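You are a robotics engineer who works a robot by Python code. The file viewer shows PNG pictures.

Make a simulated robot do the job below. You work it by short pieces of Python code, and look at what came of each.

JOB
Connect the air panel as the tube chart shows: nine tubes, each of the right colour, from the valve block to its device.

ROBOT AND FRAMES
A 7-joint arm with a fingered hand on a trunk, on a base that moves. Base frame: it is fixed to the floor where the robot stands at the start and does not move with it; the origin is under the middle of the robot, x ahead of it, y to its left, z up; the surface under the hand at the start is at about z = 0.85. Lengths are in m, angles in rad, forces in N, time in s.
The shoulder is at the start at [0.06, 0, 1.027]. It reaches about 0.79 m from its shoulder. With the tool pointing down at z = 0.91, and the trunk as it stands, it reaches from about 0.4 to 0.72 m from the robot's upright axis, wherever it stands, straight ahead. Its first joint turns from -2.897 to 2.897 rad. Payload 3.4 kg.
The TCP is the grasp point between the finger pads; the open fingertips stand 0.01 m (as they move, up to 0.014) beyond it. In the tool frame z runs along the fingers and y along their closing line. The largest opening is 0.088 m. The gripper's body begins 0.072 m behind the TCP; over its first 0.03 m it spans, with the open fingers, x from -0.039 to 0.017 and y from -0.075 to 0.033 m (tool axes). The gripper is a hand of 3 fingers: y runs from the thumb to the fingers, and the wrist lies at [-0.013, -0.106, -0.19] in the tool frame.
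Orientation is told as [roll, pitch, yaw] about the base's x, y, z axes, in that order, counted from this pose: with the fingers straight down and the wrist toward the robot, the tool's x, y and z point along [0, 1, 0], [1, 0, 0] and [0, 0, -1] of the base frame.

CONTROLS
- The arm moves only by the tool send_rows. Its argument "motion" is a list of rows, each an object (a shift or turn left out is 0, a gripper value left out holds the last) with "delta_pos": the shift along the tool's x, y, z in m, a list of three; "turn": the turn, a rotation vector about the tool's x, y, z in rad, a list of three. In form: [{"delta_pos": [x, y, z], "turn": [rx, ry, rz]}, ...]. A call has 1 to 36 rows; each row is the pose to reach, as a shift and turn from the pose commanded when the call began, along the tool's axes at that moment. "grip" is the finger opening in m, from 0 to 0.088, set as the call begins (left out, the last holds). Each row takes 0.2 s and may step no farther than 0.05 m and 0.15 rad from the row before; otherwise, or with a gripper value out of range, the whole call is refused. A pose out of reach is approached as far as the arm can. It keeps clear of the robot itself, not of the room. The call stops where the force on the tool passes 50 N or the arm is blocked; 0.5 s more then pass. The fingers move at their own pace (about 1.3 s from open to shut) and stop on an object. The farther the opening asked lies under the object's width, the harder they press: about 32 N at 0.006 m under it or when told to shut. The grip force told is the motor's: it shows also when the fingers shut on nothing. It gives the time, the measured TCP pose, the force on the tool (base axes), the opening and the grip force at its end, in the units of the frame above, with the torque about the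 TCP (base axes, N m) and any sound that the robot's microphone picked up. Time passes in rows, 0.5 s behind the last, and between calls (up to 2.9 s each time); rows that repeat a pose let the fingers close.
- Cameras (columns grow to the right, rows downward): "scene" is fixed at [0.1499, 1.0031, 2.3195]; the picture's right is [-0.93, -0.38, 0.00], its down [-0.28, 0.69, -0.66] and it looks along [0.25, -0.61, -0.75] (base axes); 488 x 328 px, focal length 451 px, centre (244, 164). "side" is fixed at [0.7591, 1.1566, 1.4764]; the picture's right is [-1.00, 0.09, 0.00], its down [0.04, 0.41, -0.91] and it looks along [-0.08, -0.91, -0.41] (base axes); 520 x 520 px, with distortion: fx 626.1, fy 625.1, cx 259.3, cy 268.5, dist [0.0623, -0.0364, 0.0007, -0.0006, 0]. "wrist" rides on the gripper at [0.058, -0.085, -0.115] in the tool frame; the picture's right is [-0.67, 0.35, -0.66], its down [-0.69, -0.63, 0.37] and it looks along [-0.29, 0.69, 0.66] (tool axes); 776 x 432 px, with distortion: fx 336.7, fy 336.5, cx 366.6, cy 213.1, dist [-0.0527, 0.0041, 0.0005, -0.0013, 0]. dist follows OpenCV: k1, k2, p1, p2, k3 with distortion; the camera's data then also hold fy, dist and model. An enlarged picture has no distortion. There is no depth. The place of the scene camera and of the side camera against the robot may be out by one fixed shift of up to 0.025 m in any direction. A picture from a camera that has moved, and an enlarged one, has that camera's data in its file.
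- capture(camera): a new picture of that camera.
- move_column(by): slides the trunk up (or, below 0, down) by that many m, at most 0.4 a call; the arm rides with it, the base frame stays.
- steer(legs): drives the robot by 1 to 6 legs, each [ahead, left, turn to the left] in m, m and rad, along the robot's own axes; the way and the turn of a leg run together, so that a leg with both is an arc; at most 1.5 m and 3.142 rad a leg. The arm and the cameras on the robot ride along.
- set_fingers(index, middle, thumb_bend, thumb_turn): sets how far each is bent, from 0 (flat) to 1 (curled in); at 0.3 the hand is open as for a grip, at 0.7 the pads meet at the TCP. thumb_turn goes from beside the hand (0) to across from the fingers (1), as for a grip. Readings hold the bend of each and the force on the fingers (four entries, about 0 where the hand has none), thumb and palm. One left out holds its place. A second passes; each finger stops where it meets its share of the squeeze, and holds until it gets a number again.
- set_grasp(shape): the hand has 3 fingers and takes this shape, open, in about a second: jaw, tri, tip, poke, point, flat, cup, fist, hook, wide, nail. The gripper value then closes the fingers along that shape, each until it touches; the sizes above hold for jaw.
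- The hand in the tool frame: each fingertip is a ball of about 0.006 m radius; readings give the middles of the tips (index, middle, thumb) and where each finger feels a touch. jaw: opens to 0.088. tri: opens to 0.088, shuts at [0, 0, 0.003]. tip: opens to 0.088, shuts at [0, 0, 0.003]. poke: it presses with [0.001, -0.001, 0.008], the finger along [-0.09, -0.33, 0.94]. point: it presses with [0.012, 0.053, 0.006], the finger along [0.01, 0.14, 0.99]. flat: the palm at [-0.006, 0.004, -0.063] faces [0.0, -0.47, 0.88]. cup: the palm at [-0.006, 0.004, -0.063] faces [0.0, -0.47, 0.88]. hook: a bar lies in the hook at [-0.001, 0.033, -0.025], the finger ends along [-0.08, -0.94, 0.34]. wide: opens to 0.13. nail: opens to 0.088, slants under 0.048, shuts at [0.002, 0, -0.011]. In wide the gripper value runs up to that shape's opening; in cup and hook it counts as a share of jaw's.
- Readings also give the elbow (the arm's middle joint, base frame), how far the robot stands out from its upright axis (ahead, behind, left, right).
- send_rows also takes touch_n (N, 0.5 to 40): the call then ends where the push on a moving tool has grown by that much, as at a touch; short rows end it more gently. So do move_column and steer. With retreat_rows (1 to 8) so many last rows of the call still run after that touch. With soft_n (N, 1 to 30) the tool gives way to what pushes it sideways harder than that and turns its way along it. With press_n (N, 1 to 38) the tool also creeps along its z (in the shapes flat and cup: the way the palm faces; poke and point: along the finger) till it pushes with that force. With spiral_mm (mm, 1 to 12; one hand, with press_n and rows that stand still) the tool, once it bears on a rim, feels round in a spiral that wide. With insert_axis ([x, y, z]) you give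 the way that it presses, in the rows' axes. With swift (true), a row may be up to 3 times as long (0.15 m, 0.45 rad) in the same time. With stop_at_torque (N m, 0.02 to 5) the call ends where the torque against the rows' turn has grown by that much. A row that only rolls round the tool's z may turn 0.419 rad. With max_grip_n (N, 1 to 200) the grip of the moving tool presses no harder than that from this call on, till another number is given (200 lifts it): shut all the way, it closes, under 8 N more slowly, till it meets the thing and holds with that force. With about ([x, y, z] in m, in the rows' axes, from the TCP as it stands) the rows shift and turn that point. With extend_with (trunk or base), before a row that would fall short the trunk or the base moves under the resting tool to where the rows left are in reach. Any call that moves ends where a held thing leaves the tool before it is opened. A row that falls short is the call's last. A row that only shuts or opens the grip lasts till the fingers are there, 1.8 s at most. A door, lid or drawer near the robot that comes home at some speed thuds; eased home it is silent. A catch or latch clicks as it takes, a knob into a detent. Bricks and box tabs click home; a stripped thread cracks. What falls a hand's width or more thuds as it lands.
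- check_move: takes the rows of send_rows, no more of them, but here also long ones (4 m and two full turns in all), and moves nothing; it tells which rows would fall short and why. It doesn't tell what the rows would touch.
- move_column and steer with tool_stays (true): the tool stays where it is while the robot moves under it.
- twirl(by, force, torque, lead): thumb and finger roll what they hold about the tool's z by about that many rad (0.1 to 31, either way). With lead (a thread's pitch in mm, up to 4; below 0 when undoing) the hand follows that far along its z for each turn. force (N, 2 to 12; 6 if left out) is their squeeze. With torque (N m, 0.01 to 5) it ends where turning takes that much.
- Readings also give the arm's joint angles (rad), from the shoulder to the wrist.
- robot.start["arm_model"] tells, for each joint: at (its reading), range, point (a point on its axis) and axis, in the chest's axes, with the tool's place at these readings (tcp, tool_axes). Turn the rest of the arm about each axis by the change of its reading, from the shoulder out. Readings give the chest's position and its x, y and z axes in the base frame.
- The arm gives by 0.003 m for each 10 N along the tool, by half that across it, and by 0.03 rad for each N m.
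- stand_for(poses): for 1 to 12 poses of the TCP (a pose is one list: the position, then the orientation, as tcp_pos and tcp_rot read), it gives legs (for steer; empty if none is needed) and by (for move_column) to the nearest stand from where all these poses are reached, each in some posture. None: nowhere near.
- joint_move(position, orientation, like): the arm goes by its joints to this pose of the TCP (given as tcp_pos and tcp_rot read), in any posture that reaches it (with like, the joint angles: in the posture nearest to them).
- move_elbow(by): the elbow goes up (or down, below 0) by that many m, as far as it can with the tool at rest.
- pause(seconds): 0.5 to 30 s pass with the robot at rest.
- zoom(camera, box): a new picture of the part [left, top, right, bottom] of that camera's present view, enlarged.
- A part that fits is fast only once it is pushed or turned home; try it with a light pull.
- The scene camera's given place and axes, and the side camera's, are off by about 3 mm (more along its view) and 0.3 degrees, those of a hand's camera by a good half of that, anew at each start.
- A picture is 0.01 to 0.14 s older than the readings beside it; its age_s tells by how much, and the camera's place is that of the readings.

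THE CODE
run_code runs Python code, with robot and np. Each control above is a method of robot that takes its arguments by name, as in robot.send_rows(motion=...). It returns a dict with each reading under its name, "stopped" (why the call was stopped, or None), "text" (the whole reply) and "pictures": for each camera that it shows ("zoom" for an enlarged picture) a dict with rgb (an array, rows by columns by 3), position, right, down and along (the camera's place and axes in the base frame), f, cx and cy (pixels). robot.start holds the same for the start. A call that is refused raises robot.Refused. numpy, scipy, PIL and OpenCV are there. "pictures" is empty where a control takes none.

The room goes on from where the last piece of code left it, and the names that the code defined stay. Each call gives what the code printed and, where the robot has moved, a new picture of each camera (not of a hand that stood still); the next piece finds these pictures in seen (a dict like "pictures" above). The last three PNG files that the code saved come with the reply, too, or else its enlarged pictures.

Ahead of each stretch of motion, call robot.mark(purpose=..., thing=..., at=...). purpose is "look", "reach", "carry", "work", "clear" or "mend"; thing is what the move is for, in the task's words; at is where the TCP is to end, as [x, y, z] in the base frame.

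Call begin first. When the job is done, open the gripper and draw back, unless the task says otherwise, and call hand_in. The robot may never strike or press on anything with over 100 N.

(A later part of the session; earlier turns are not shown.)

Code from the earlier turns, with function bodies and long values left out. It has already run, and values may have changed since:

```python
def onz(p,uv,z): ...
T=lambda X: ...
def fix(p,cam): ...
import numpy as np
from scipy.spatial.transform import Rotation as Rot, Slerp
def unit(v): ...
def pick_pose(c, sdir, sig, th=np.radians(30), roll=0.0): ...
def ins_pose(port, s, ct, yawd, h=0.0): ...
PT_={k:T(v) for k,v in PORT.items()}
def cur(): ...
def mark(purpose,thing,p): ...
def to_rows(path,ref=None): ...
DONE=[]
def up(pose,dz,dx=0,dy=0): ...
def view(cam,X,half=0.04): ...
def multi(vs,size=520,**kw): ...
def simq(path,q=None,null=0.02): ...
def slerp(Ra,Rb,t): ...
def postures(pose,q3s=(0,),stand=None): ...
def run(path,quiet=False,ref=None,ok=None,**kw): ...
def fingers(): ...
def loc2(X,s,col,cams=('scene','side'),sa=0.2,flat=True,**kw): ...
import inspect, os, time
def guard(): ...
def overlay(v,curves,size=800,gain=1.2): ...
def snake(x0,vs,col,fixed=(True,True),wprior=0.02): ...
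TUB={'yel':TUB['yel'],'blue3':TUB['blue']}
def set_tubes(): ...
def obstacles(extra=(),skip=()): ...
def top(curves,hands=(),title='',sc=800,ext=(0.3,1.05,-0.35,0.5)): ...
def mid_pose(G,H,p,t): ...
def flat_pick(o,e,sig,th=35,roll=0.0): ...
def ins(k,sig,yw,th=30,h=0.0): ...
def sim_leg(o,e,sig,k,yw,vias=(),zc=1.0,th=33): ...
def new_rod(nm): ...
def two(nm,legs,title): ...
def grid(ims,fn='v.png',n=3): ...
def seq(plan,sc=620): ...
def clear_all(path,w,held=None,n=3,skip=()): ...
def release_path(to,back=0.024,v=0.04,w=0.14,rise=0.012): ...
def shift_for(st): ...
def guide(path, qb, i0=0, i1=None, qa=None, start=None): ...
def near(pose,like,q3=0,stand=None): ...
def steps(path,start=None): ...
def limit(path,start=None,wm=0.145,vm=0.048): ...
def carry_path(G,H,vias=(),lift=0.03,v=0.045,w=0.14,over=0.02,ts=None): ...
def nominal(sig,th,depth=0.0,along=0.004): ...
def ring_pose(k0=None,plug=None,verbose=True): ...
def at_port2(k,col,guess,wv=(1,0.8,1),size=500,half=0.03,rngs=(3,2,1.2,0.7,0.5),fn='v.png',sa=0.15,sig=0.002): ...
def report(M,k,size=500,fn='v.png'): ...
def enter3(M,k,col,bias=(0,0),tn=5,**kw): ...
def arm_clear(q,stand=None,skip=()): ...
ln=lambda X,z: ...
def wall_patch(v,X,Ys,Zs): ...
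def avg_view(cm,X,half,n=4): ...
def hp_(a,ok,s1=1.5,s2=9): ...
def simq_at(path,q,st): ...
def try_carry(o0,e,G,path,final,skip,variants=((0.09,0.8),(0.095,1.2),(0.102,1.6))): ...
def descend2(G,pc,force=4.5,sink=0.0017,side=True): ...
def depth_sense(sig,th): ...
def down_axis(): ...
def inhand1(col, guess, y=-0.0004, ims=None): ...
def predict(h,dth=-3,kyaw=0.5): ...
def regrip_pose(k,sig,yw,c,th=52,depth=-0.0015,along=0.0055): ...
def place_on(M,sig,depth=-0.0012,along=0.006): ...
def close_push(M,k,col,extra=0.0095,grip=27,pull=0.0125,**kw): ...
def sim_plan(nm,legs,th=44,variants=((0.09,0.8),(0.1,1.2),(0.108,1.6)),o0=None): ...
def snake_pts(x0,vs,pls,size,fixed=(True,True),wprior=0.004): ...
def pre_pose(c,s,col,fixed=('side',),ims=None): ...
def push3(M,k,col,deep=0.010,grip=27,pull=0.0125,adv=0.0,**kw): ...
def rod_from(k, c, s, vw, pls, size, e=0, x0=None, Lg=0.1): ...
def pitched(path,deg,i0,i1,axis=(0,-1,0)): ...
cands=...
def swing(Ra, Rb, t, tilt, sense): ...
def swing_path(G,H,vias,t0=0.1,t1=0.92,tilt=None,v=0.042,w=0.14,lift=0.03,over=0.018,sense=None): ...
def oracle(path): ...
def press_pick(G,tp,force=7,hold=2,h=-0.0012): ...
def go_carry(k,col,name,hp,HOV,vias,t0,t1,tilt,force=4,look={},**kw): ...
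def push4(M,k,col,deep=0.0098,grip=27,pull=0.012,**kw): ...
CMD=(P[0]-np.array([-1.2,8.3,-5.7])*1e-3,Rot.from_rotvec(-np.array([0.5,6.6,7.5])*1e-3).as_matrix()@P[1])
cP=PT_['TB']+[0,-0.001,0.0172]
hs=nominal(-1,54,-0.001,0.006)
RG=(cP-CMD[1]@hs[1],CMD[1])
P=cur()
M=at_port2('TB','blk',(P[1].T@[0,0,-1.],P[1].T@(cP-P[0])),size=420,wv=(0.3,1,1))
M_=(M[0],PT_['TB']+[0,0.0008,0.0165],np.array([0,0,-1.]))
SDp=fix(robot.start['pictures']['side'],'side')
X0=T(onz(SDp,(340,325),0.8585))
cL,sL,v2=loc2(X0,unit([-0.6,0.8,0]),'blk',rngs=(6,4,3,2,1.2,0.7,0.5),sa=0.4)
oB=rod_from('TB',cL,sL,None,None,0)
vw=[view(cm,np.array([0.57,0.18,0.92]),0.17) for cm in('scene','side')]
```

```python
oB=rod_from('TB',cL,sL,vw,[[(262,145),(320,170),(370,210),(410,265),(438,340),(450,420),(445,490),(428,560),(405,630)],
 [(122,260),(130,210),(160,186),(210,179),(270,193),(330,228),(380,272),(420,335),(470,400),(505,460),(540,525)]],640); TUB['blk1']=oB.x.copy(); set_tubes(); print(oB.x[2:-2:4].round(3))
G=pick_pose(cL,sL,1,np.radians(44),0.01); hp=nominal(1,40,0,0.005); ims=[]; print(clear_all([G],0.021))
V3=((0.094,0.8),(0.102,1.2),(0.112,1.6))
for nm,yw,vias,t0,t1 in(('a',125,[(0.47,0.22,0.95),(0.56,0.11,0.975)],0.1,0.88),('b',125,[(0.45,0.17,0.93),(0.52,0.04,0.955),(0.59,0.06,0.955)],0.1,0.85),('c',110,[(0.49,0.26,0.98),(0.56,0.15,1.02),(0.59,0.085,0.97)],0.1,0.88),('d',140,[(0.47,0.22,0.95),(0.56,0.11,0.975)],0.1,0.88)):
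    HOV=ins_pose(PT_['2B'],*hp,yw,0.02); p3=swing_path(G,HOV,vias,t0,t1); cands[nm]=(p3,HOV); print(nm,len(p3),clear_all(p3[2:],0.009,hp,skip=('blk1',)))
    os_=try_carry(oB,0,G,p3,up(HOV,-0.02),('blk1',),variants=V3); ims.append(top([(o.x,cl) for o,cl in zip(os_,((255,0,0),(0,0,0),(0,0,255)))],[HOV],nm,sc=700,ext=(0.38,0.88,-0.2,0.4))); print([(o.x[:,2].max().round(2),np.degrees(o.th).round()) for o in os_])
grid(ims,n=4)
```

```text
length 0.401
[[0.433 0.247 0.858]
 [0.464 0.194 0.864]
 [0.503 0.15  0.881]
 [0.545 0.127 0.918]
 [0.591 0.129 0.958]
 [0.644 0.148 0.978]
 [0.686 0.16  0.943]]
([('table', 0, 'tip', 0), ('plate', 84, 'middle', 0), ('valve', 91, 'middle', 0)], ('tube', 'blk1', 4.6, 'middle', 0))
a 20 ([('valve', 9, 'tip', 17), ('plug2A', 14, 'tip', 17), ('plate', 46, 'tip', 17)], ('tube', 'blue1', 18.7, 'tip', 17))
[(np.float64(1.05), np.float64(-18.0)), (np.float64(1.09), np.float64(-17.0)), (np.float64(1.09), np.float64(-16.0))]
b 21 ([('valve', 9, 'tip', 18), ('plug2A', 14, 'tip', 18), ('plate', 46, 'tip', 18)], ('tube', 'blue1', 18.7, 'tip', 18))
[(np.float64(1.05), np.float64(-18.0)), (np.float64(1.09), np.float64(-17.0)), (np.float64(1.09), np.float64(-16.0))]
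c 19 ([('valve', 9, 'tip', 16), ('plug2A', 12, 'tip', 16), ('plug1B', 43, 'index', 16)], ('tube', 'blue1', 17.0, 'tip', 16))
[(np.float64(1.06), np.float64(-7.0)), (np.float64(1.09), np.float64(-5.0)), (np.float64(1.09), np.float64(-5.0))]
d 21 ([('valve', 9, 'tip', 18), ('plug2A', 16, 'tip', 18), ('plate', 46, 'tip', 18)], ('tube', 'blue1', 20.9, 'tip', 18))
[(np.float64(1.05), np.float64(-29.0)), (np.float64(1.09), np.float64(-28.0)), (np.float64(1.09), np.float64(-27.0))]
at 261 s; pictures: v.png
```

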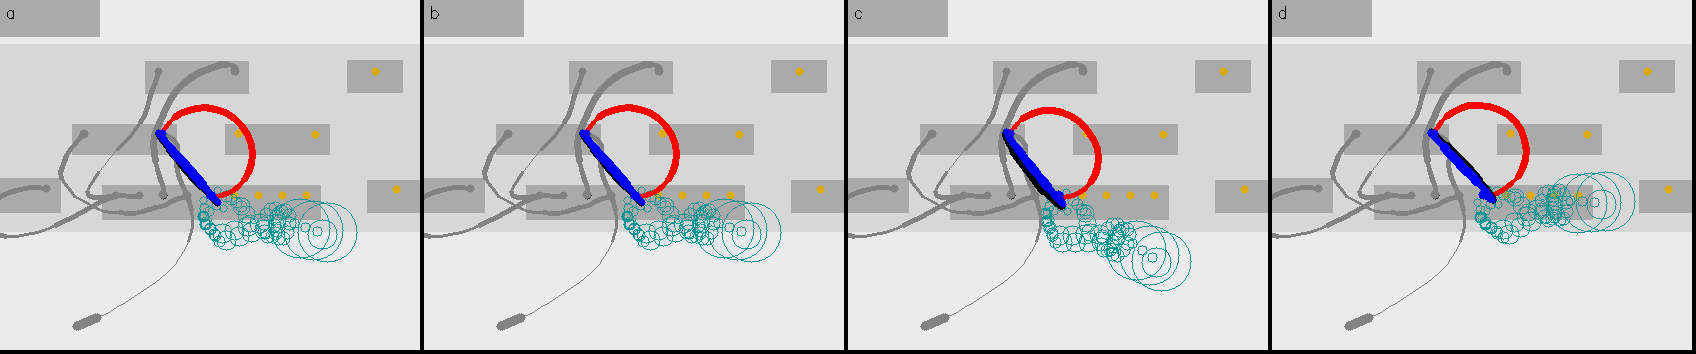

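```python
import inspect, time
import dis
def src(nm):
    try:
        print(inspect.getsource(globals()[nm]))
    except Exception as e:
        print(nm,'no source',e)
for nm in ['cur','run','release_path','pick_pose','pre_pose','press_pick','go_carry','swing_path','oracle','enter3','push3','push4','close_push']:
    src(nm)
from PIL import Image
for c in ['scene','side','wrist']:
    r=robot.capture(camera=c)
    Image.fromarray(r['pictures'][c]['rgb']).resize((r['pictures'][c]['rgb'].shape[1]*2,r['pictures'][c]['rgb'].shape[0]*2)).save(f'{c}.png')
```

```text
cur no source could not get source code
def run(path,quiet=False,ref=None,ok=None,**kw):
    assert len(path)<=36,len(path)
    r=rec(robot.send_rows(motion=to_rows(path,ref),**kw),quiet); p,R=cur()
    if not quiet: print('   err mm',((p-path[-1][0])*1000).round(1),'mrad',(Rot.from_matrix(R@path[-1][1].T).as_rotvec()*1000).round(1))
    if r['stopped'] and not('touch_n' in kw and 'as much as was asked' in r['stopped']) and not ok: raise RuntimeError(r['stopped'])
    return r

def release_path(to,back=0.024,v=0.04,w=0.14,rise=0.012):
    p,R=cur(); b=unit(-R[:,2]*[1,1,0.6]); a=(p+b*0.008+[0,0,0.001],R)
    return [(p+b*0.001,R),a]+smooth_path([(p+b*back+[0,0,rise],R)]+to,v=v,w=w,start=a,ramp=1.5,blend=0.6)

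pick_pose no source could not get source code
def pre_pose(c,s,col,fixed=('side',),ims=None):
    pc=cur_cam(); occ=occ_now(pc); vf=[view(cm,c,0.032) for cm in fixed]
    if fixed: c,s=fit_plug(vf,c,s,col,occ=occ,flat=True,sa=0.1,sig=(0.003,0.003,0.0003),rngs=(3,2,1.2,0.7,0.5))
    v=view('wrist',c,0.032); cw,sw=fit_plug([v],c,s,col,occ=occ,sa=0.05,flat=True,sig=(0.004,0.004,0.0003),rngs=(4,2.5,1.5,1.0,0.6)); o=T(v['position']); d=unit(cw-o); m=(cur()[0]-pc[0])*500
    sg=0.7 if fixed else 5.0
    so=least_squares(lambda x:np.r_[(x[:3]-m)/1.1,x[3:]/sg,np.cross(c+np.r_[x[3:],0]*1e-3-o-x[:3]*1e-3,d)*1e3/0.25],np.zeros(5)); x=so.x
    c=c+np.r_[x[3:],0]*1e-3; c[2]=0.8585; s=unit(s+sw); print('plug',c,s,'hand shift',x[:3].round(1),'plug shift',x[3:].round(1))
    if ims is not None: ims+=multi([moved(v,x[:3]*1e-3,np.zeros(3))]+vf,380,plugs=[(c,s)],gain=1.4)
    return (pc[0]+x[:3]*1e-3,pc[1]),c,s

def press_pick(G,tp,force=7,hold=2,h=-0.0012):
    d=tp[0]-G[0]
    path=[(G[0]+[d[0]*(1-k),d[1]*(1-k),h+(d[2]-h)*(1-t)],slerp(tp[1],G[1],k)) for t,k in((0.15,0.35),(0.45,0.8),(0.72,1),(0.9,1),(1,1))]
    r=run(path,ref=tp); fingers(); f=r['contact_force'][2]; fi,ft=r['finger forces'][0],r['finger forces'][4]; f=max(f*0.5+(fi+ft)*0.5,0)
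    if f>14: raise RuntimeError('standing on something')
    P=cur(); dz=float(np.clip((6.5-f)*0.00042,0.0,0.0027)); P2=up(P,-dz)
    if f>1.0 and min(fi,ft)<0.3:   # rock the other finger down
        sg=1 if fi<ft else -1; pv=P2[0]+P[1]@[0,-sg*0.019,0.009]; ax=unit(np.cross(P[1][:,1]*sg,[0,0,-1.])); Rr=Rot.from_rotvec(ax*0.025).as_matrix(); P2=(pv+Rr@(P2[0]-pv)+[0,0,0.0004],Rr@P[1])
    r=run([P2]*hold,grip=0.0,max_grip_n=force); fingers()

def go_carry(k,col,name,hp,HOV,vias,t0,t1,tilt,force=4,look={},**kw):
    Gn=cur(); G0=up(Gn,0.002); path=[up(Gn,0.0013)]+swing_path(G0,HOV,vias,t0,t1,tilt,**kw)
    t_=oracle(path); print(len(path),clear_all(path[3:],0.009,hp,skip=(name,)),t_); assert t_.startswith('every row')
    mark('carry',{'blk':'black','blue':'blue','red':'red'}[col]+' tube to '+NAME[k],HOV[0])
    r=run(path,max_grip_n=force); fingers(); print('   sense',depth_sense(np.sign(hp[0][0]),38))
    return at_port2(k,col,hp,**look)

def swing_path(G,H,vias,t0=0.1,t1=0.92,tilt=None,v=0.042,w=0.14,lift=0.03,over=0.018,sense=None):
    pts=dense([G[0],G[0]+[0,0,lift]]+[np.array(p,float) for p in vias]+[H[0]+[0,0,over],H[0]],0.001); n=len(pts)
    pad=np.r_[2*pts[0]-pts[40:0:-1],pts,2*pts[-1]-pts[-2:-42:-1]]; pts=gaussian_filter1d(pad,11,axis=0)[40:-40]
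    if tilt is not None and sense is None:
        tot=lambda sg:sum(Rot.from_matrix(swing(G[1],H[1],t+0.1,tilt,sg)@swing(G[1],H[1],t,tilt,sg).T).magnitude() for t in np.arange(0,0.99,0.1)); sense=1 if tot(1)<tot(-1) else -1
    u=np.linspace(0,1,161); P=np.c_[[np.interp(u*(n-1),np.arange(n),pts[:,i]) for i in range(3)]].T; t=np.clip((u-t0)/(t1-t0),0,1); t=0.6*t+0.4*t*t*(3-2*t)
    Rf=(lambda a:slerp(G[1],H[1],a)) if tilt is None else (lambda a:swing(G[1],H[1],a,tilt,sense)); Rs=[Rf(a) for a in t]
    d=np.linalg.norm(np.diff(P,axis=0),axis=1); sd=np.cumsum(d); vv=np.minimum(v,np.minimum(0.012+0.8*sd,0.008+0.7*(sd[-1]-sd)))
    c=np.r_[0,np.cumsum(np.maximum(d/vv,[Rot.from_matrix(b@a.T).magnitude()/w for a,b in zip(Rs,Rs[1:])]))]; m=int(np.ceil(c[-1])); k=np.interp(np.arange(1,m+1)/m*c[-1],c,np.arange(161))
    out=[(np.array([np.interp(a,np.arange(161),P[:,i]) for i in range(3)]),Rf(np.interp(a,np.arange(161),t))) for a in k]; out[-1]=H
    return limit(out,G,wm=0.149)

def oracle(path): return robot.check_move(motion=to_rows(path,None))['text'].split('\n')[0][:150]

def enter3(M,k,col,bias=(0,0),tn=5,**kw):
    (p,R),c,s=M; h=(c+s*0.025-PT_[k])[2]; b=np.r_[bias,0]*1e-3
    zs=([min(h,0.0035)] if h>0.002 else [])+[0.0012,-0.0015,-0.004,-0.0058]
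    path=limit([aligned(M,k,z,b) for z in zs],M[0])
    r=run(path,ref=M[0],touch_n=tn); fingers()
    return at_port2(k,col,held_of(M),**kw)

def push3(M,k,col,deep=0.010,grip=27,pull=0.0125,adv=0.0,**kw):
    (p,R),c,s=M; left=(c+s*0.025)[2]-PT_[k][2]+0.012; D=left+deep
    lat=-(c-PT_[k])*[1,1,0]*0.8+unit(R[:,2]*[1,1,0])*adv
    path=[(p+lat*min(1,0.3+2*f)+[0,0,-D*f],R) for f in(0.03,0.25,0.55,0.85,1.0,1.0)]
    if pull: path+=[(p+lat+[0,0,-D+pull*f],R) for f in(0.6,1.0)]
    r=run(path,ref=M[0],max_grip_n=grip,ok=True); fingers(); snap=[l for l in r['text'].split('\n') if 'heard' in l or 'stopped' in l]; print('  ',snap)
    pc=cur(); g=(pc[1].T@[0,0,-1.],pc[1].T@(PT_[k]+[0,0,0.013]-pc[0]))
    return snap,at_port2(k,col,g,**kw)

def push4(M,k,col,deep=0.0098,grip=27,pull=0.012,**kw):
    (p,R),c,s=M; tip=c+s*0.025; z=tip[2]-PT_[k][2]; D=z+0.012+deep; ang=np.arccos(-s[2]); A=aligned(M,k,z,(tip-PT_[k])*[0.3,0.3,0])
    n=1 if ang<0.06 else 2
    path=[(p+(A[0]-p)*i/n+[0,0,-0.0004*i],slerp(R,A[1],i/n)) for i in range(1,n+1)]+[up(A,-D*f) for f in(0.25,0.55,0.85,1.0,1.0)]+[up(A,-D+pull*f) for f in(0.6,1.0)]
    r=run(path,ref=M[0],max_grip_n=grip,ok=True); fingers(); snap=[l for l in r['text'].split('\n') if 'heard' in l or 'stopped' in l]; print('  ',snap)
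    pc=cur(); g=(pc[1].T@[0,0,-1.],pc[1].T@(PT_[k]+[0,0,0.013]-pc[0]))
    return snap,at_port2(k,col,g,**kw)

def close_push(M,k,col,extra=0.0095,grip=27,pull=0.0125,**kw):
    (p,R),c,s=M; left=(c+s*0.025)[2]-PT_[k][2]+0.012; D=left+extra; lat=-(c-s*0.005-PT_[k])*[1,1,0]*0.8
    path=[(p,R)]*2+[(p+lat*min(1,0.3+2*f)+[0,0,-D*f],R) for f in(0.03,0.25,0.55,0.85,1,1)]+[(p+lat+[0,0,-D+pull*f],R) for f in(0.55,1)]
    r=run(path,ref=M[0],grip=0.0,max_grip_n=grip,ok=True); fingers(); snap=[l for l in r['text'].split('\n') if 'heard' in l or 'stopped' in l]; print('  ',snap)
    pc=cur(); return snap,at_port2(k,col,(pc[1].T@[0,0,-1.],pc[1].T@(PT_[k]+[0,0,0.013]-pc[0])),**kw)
at 261 s; pictures: scene.png, side.png, wrist.png
```

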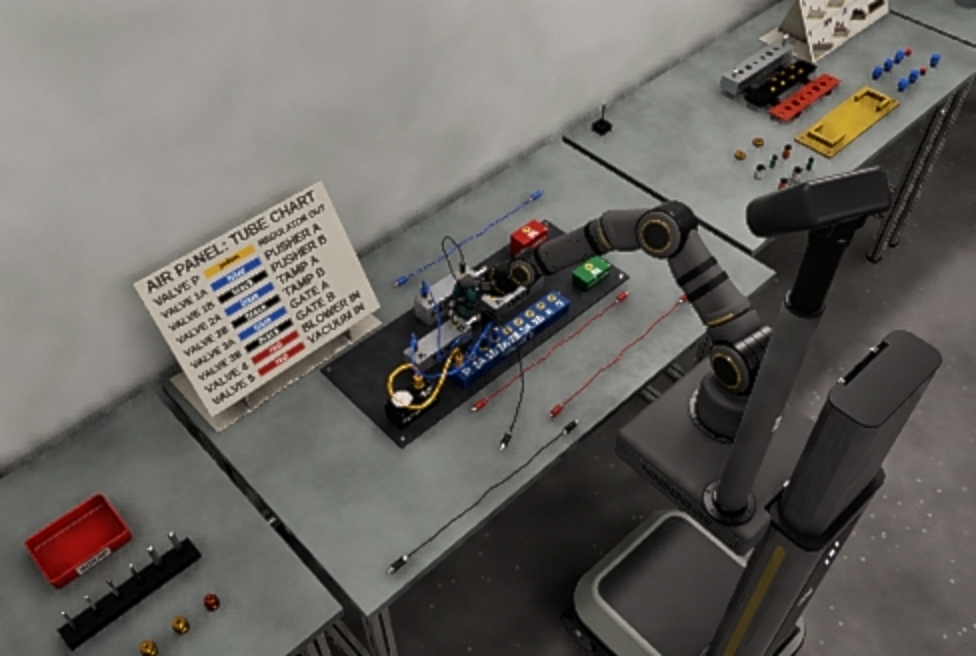

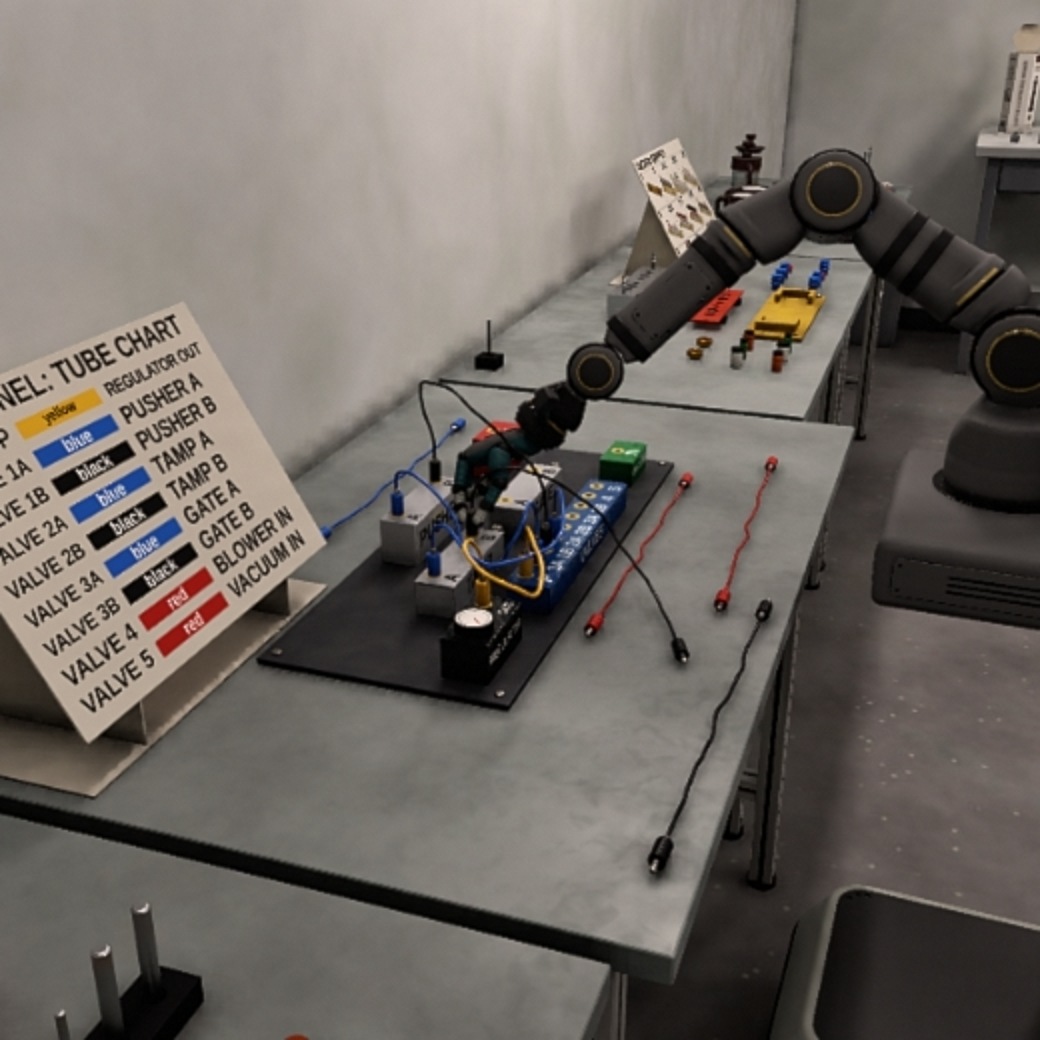

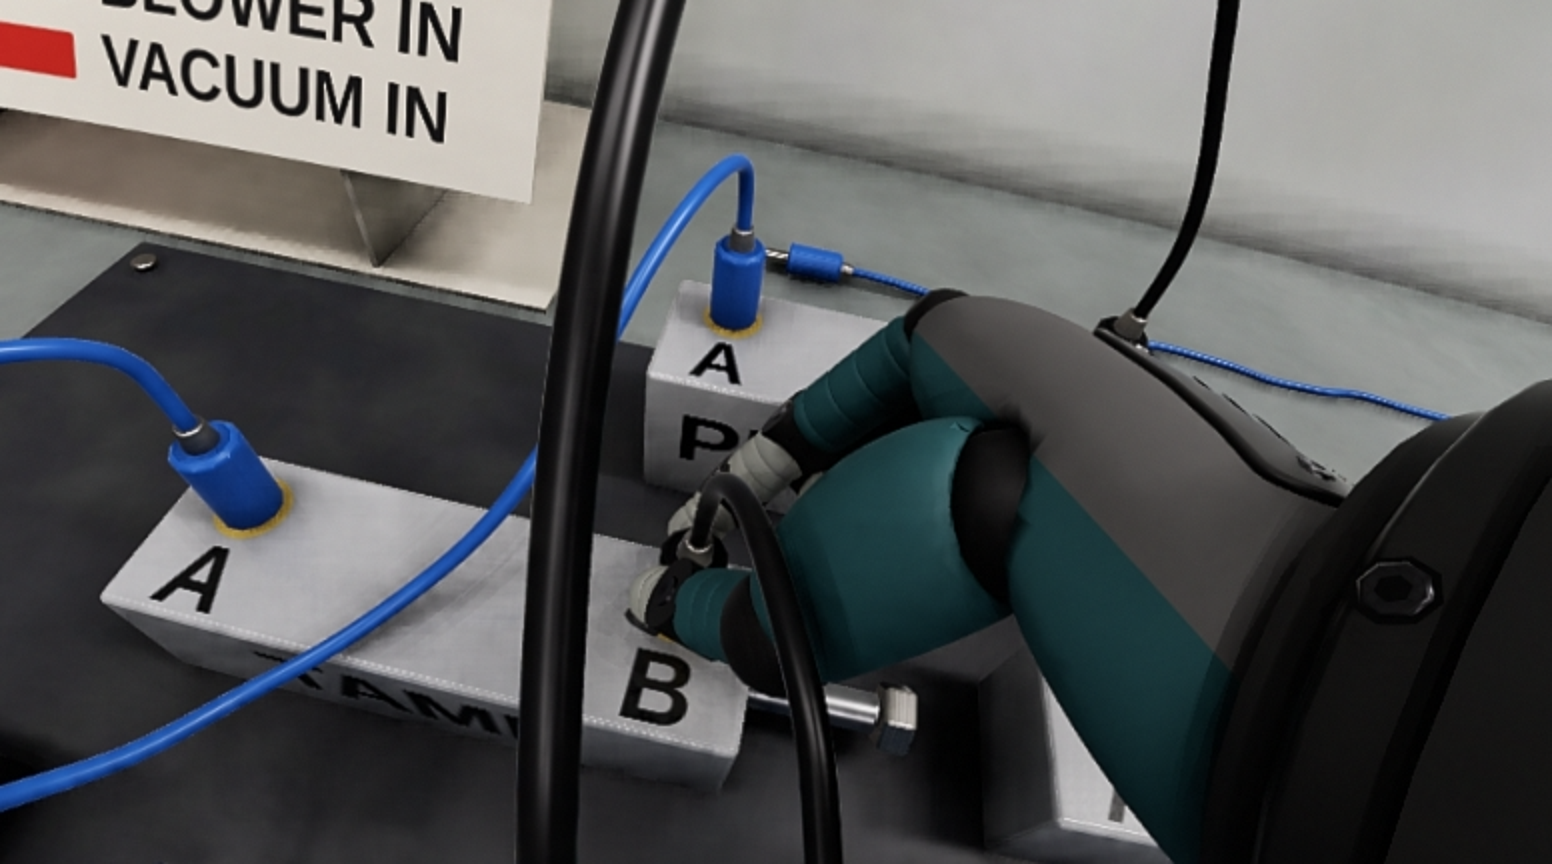

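```python
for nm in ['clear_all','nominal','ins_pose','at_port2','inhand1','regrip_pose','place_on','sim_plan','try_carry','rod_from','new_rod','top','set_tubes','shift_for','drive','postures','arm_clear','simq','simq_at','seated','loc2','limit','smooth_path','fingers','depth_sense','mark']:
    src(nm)
print(cur())
print({k:(np.array(v).shape) for k,v in TUB.items()})
```

```text
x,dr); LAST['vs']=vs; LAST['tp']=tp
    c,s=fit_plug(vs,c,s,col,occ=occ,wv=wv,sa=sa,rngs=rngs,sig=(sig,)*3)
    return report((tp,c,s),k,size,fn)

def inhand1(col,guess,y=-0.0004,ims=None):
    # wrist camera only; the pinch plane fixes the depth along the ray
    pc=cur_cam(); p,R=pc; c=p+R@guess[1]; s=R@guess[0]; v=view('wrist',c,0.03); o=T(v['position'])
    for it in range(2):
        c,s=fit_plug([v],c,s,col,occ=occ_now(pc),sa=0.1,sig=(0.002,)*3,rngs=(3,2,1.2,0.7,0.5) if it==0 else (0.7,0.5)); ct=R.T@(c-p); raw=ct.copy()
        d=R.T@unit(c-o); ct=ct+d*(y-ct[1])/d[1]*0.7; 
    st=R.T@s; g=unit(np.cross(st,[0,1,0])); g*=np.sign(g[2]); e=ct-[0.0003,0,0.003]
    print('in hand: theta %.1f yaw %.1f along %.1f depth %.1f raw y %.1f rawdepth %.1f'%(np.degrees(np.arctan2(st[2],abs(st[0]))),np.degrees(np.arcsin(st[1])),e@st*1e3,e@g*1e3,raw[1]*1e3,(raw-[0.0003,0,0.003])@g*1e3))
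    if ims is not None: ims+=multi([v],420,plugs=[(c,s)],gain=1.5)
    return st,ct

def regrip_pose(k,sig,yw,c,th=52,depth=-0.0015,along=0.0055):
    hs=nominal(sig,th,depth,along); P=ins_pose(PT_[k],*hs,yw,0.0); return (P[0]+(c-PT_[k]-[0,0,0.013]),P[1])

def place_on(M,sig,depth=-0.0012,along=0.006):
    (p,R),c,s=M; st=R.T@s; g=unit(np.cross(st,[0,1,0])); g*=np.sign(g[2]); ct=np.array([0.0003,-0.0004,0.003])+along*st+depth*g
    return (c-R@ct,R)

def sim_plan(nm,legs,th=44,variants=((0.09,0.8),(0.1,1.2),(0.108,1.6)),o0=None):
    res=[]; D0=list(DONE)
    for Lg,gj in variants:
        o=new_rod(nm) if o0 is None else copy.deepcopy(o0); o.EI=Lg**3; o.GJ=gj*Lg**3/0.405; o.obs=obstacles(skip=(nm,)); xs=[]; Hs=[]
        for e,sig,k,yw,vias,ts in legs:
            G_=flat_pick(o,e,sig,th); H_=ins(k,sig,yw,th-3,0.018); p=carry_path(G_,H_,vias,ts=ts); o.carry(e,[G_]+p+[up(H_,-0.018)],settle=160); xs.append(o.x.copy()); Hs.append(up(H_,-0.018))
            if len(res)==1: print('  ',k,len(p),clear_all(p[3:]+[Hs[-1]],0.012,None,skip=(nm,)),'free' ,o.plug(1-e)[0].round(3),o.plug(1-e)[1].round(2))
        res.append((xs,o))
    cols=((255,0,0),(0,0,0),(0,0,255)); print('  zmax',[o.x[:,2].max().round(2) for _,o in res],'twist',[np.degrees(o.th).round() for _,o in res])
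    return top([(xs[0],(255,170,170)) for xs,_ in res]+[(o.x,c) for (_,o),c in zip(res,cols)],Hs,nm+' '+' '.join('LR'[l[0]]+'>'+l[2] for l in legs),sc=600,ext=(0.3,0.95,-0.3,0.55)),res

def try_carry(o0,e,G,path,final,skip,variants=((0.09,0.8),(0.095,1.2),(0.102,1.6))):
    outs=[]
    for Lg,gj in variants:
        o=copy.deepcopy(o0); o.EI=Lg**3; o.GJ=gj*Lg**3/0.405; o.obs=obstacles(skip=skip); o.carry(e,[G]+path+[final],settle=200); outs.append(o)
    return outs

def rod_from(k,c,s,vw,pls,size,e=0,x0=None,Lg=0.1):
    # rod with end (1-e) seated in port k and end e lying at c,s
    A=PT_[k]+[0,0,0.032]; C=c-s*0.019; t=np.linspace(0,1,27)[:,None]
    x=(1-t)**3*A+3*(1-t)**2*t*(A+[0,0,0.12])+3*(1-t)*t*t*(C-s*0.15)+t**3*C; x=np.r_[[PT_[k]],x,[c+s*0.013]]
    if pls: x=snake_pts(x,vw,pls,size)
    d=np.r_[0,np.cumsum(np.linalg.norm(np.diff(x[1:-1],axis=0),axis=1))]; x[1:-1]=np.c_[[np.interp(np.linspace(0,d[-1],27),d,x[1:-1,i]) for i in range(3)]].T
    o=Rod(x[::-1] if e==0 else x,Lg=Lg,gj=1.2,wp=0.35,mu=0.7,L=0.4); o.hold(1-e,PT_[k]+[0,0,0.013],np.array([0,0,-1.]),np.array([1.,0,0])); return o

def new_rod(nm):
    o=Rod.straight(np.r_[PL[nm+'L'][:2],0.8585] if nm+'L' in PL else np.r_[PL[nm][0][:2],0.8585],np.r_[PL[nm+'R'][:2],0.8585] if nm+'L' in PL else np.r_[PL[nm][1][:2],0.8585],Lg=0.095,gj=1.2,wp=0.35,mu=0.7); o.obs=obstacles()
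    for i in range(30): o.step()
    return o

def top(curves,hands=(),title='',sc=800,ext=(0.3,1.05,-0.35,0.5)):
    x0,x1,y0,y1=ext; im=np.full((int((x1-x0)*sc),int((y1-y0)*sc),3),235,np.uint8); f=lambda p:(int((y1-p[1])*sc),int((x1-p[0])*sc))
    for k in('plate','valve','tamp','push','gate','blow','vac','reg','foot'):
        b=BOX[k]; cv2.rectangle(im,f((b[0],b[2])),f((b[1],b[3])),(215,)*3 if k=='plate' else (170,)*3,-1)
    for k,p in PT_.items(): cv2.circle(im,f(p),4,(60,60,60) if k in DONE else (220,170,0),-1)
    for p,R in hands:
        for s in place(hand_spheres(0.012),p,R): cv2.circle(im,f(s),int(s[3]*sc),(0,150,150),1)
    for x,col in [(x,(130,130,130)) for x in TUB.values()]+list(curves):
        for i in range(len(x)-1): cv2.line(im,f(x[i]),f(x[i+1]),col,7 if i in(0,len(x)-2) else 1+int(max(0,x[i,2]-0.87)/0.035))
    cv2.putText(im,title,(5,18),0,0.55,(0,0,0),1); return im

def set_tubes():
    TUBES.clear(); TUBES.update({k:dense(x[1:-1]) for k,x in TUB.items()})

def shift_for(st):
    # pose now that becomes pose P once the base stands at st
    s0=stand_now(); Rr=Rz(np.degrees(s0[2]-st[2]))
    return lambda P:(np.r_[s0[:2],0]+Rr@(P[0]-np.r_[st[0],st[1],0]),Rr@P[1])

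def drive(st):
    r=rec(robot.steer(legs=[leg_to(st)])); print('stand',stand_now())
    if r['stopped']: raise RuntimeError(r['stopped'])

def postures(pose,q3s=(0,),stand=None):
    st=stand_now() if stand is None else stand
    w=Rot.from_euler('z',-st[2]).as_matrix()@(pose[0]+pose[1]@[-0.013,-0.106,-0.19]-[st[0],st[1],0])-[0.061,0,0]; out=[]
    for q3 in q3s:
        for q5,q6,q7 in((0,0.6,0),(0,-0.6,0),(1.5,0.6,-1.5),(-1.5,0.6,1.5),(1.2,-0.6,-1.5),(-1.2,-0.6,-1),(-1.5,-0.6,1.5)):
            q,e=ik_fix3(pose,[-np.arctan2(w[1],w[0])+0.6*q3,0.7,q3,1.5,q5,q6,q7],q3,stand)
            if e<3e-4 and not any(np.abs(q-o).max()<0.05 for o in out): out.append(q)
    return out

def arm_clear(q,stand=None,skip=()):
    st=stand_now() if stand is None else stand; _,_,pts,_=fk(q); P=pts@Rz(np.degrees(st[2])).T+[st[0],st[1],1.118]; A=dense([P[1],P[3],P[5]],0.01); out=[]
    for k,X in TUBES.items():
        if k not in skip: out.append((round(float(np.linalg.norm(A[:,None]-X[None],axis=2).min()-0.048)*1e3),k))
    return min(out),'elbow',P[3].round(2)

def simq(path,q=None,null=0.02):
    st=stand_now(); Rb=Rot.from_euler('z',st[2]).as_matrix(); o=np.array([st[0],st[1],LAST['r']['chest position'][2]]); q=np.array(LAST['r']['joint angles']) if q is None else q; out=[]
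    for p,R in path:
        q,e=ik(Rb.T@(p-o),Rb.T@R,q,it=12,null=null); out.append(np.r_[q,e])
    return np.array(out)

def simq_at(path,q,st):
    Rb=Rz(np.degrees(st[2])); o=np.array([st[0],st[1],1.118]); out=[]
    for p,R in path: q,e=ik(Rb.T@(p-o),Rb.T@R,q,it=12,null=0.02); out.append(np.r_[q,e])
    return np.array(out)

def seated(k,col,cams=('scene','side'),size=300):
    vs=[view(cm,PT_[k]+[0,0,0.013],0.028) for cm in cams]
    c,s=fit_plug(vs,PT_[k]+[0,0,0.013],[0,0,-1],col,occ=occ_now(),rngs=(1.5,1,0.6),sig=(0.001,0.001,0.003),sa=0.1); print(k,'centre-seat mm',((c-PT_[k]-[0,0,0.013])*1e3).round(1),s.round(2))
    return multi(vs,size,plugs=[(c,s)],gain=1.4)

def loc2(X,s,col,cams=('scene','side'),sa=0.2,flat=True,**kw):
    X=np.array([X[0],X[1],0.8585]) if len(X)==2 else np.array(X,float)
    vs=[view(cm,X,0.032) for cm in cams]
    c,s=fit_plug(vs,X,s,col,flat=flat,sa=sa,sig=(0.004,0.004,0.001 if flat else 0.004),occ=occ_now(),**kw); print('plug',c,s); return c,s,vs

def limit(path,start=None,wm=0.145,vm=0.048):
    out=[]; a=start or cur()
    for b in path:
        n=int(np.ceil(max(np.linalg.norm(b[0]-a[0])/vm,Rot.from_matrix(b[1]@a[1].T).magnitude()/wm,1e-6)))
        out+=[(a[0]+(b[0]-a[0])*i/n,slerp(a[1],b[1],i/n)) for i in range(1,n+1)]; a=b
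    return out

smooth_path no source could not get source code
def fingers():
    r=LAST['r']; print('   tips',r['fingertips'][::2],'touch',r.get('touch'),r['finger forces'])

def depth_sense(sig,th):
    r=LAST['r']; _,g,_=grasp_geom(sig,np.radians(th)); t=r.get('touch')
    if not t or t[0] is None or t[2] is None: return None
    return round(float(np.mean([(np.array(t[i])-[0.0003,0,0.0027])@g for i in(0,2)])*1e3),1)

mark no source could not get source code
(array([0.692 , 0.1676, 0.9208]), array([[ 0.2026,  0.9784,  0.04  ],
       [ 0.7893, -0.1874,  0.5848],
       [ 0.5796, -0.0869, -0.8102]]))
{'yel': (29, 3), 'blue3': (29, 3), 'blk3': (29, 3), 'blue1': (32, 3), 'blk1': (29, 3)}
at 261 s; pictures: none, as the robot has not moved
```

```python
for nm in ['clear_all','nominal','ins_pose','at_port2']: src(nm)
print(cL,sL)
print(TUB['blk1'].round(3)[::2]); print(TUB['blk3'].round(3)[::2])
G=pick_pose(cL,sL,1,np.radians(44),0.01); print(G, Rot.from_matrix(G[1]@cur()[1].T).as_rotvec())
hp=nominal(1,40,0,0.005); HOV=ins_pose(PT_['2B'],*hp,125,0.02); print(HOV)
for P in (G,HOV):
    print([q.round(2) for q in postures(P)])
grid([top([],[cur(),G,HOV],'now',sc=1100)],n=1)
```

```text
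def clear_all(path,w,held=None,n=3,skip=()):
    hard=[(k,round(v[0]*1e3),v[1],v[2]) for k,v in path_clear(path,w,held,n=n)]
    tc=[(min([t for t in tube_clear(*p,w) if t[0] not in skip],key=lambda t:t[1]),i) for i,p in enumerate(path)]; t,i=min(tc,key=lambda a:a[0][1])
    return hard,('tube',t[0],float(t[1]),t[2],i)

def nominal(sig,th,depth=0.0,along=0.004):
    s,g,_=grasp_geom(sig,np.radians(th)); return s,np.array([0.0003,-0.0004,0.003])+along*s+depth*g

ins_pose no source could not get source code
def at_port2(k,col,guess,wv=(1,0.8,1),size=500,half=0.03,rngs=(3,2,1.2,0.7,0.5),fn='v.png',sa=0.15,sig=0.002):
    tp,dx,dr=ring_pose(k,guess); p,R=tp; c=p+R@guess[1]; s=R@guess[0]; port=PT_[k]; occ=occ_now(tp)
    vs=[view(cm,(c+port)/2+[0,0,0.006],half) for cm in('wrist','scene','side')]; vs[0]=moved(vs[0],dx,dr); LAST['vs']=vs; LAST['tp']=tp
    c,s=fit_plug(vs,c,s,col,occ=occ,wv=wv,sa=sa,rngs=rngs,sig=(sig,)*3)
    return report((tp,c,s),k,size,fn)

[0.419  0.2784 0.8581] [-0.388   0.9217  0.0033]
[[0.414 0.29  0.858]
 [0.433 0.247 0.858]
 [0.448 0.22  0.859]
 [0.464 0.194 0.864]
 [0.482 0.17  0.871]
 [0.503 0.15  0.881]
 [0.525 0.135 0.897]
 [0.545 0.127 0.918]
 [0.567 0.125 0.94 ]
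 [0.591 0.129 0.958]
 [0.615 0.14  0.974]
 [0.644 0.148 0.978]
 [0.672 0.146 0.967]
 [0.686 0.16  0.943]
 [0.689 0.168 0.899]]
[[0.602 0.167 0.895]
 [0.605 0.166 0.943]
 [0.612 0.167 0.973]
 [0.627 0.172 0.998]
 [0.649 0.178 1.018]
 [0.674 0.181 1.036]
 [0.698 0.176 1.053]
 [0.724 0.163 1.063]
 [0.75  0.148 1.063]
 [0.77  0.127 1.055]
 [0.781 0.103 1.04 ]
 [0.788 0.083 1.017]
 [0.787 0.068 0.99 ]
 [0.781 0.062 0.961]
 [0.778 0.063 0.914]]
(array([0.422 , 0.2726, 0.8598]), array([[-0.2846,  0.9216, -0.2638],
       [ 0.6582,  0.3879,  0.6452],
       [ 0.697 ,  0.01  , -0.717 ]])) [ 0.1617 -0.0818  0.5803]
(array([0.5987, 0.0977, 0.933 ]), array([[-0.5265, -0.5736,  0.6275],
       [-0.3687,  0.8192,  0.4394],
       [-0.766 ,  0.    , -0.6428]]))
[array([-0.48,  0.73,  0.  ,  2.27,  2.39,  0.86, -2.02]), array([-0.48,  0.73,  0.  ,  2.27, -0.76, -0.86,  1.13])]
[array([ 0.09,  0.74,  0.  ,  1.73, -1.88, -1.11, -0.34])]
at 261 s; pictures: v.png
```

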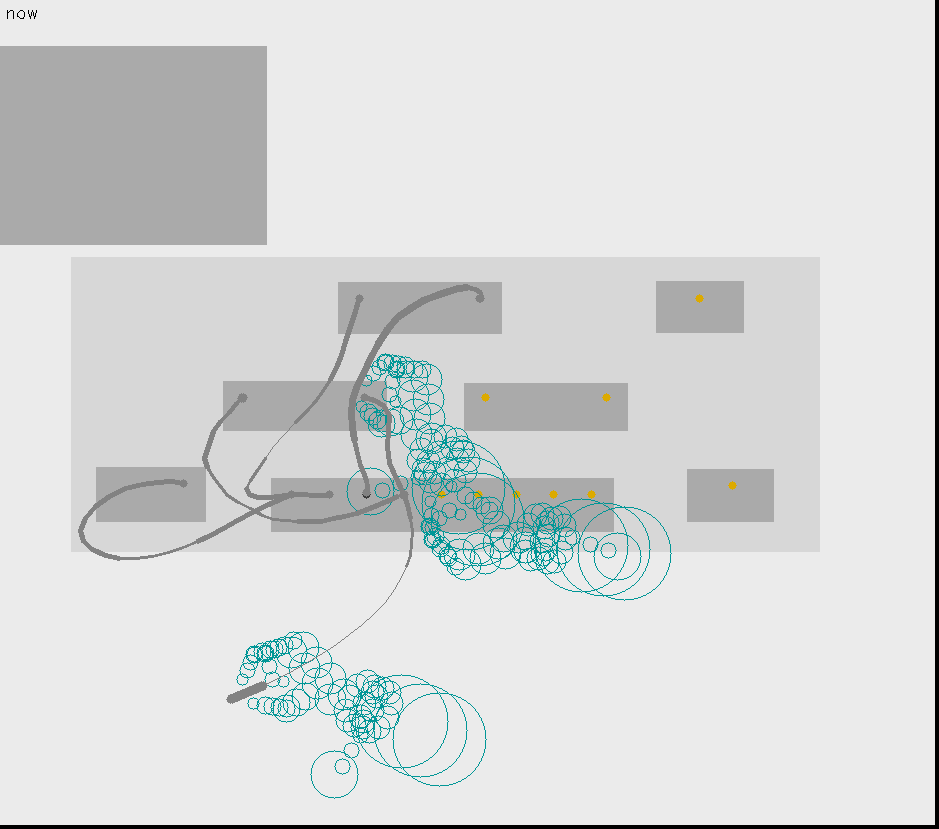

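```python
p,R=cur()
PRE=(G[0]-G[1][:,2]*0.018+[0,0,0.021],G[1])
def mid(p_,t): return (np.array(p_,float),slerp(R,G[1],t))
cands={'a':[mid((0.672,0.09,0.975),0.05),mid((0.60,0.065,0.985),0.3),mid((0.50,0.13,0.975),0.65),mid((0.44,0.215,0.94),0.92),PRE],
'b':[mid((0.672,0.10,0.97),0.05),mid((0.60,0.075,0.975),0.3),mid((0.50,0.12,0.96),0.65),mid((0.435,0.21,0.93),0.92),PRE]}
for k,w_ in cands.items():
    path=release_path(w_); print(k,len(path),clear_all(path[2:],0.021),clear_all(path[5:],0.021,skip=('blk3',))); print(oracle(path))
    Q=simq(path); print(Q[::2].round(2))
    hp=nominal(1,40,0,0.005)
    cp=swing_path(G,HOV,[(0.47,0.22,0.95),(0.56,0.11,0.975)],0.1,0.88,None)
    full=path[::2]+[path[-1],G]+cp[::2]+[cp[-1]]; print(len(cp),len(full)); print(robot.check_move(motion=to_rows(full[:36],None))['text'][:600])
```

```text
a 15 ([('plugTB', 6, 'tip', 0), ('tamp', 29, 'tip', 0), ('table', 34, 'tip', 12)], ('tube', 'blk1', -7.2, 'thumb', 0)) ([('table', 34, 'tip', 9), ('plug2A', 60, 'tip', 2), ('gate', 73, 'tip', 0)], ('tube', 'blk1', 29.2, 'tip', 9))
every row is in reach
[[ 0.14  0.88  0.47  1.54 -0.17  0.05  0.62  0.  ]
 [ 0.21  0.84  0.52  1.57 -0.18  0.08  0.59  0.  ]
 [ 0.59  0.78  0.81  1.72 -0.21  0.16  0.43  0.  ]
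 [ 1.03  0.82  1.15  2.   -0.24  0.18  0.2   0.  ]
 [ 1.16  0.85  1.28  2.23 -0.26  0.11  0.12  0.  ]
 [ 1.08  0.89  1.27  2.37 -0.29 -0.03  0.09  0.  ]
 [ 0.81  0.95  1.12  2.39 -0.3  -0.22  0.07  0.  ]
 [ 0.6   1.04  0.99  2.32 -0.32 -0.33  0.05  0.  ]]
20 21
every row is in reach
fingertips at the last pose, as now bent (base frame): [[0.582, -0.154, 0.931], [0.55, -0.17, 0.972], [0.584, -0.173, 0.932]]
b 15 ([('plugTB', 6, 'tip', 0), ('tamp', 28, 'tip', 0), ('table', 34, 'tip', 12)], ('tube', 'blk1', -7.7, 'thumb', 0)) ([('table', 34, 'tip', 9), ('plug2A', 50, 'tip', 2), ('valve', 66, 'tip', 2)], ('tube', 'blk1', 24.7, 'tip', 2))
every row is in reach
[[ 0.14  0.88  0.47  1.54 -0.17  0.05  0.62  0.  ]
 [ 0.21  0.84  0.52  1.57 -0.18  0.08  0.59  0.  ]
 [ 0.59  0.78  0.82  1.74 -0.22  0.14  0.43  0.  ]
 [ 1.    0.84  1.13  2.01 -0.27  0.14  0.22  0.  ]
 [ 1.16  0.9   1.24  2.24 -0.31  0.08  0.12  0.  ]
 [ 1.08  0.93  1.22  2.38 -0.34 -0.05  0.09  0.  ]
 [ 0.81  0.97  1.1   2.4  -0.34 -0.23  0.08  0.  ]
 [ 0.6   1.04  0.99  2.32 -0.33 -0.33  0.07  0.  ]]
20 21
every row is in reach
fingertips at the last pose, as now bent (base frame): [[0.582, -0.154, 0.931], [0.55, -0.17, 0.972], [0.584, -0.173, 0.932]]
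at 261 s; pictures: scene, wrist, side
```

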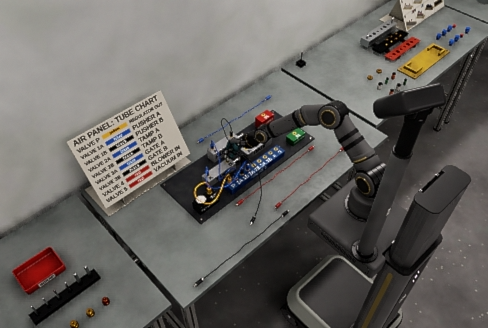

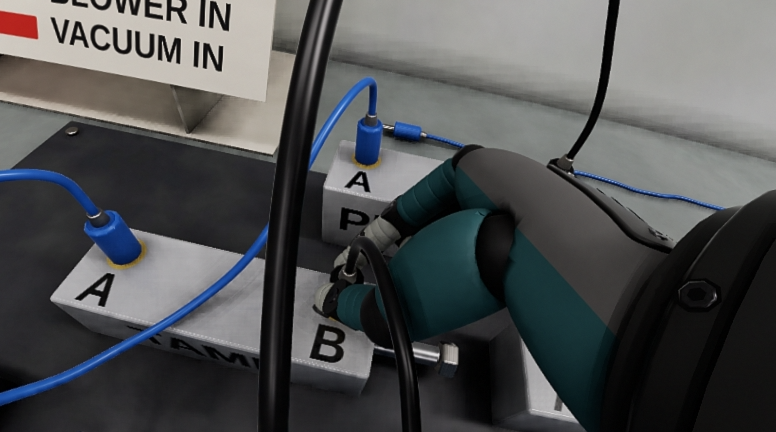

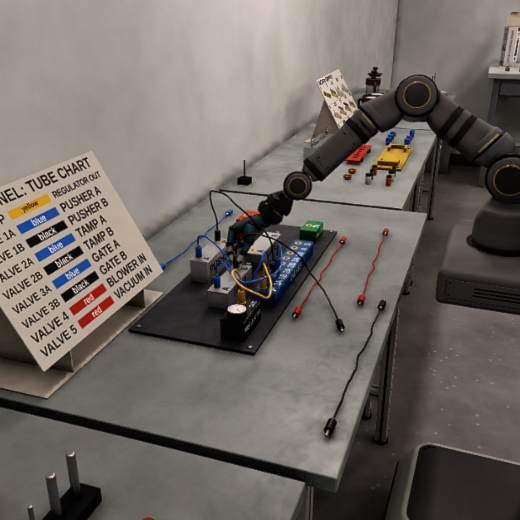

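```python
path=release_path(cands['b'])
mark('reach','free end of the black tube from TAMP B',G[0])
r=run(path,grip=0.021); print(r['joint angles'])
ims=[]; tp,c2,s2=pre_pose(cL,sL,'blk',fixed=('side',),ims=ims); grid(ims,n=2)
```

```text
t 264.6 stop None | tcp [0.423  0.2621 0.8971] F [0.4 0.3 0.3] w 0.0202 gf 0.1 | chest z 1.1183 q [ 0.61  1.03  1.    2.34 -0.3  -0.34  0.05]
   err mm [-3.7  1.   3.3] mrad [-1.9  1.4 -3.7]
[0.609, 1.033, 0.997, 2.335, -0.298, -0.335, 0.049]
plug [0.4189 0.2787 0.8585] [-0.3892  0.9211  0.0055] hand shift [ 0.3 -0.6  0.2] plug shift [0.  0.1]
at 265 s; pictures: scene, wrist, side, v.png
```

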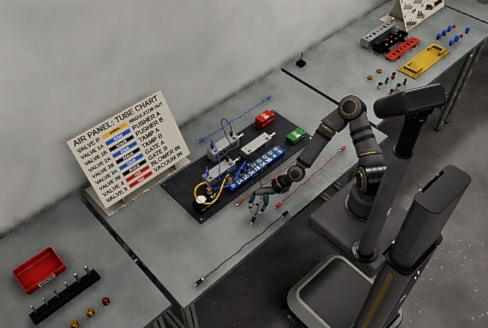

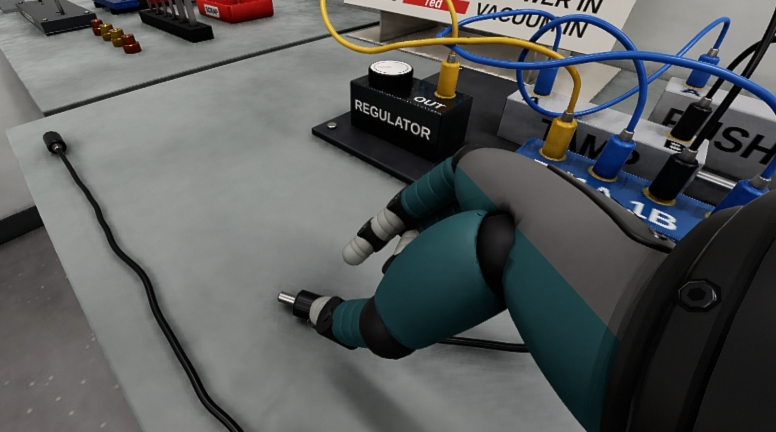

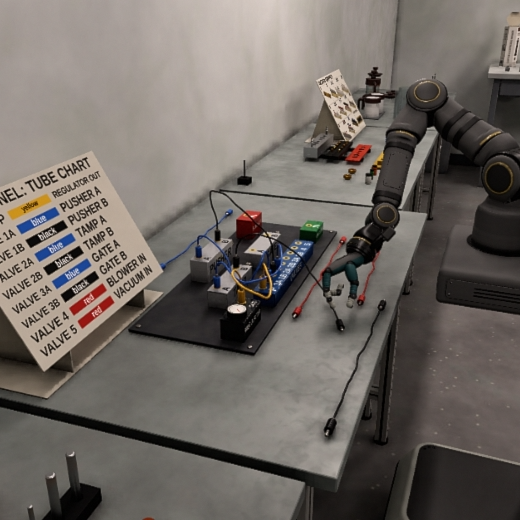

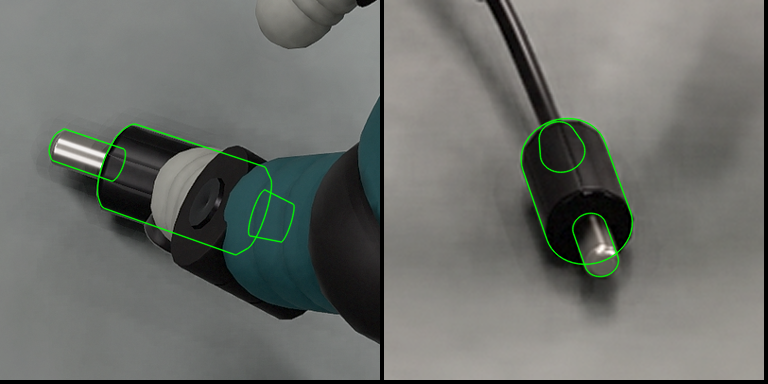

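```python
G=pick_pose(c2,s2,1,np.radians(44),0.01)
press_pick(G,tp)
ims=[]; hg=inhand1('blk',nominal(1,44,0,0.005),ims=ims); grid(ims,n=1)
```

```text
t 266.0 stop None | tcp [0.4238 0.2718 0.8597] F [-0.4 -1.1  3. ] w 0.0207 gf 0.1 | chest z 1.1183 q [ 0.52  1.17  0.9   2.25 -0.36 -0.39  0.01]
   err mm [ 1.9 -1.2  0.6] mrad [ 1.6 -4.8  6.1]
   tips [[0.0001, 0.0171, 0.004], [0.0007, -0.0176, 0.0024]] touch [None, None, [-0.004, -0.0188, 0.0097]] [0.1, 0.1, 0.0, 0.1, 3.0, 0.0]
t 266.9 stop None | tcp [0.4269 0.2727 0.8593] F [ 0.5 -0.6  6.5] w 0.0083 gf 7.1 | chest z 1.1183 q [ 0.52  1.17  0.9   2.24 -0.35 -0.37  0.02]
   err mm [3.  0.8 1.1] mrad [ 7.6 -7.6 -1. ]
   tips [[0.0007, 0.0099, 0.0033], [0.0009, -0.0131, 0.0036]] touch [[-0.0012, 0.0087, 0.0068], None, [-0.0011, -0.0115, 0.0063]] [7.0, 0.1, 0.0, 0.0, 6.8, 0.0]
in hand: theta 44.0 yaw -0.9 along 6.1 depth 1.0 raw y -1.0 rawdepth 0.3
at 267 s; pictures: scene, wrist, side, v.png
```

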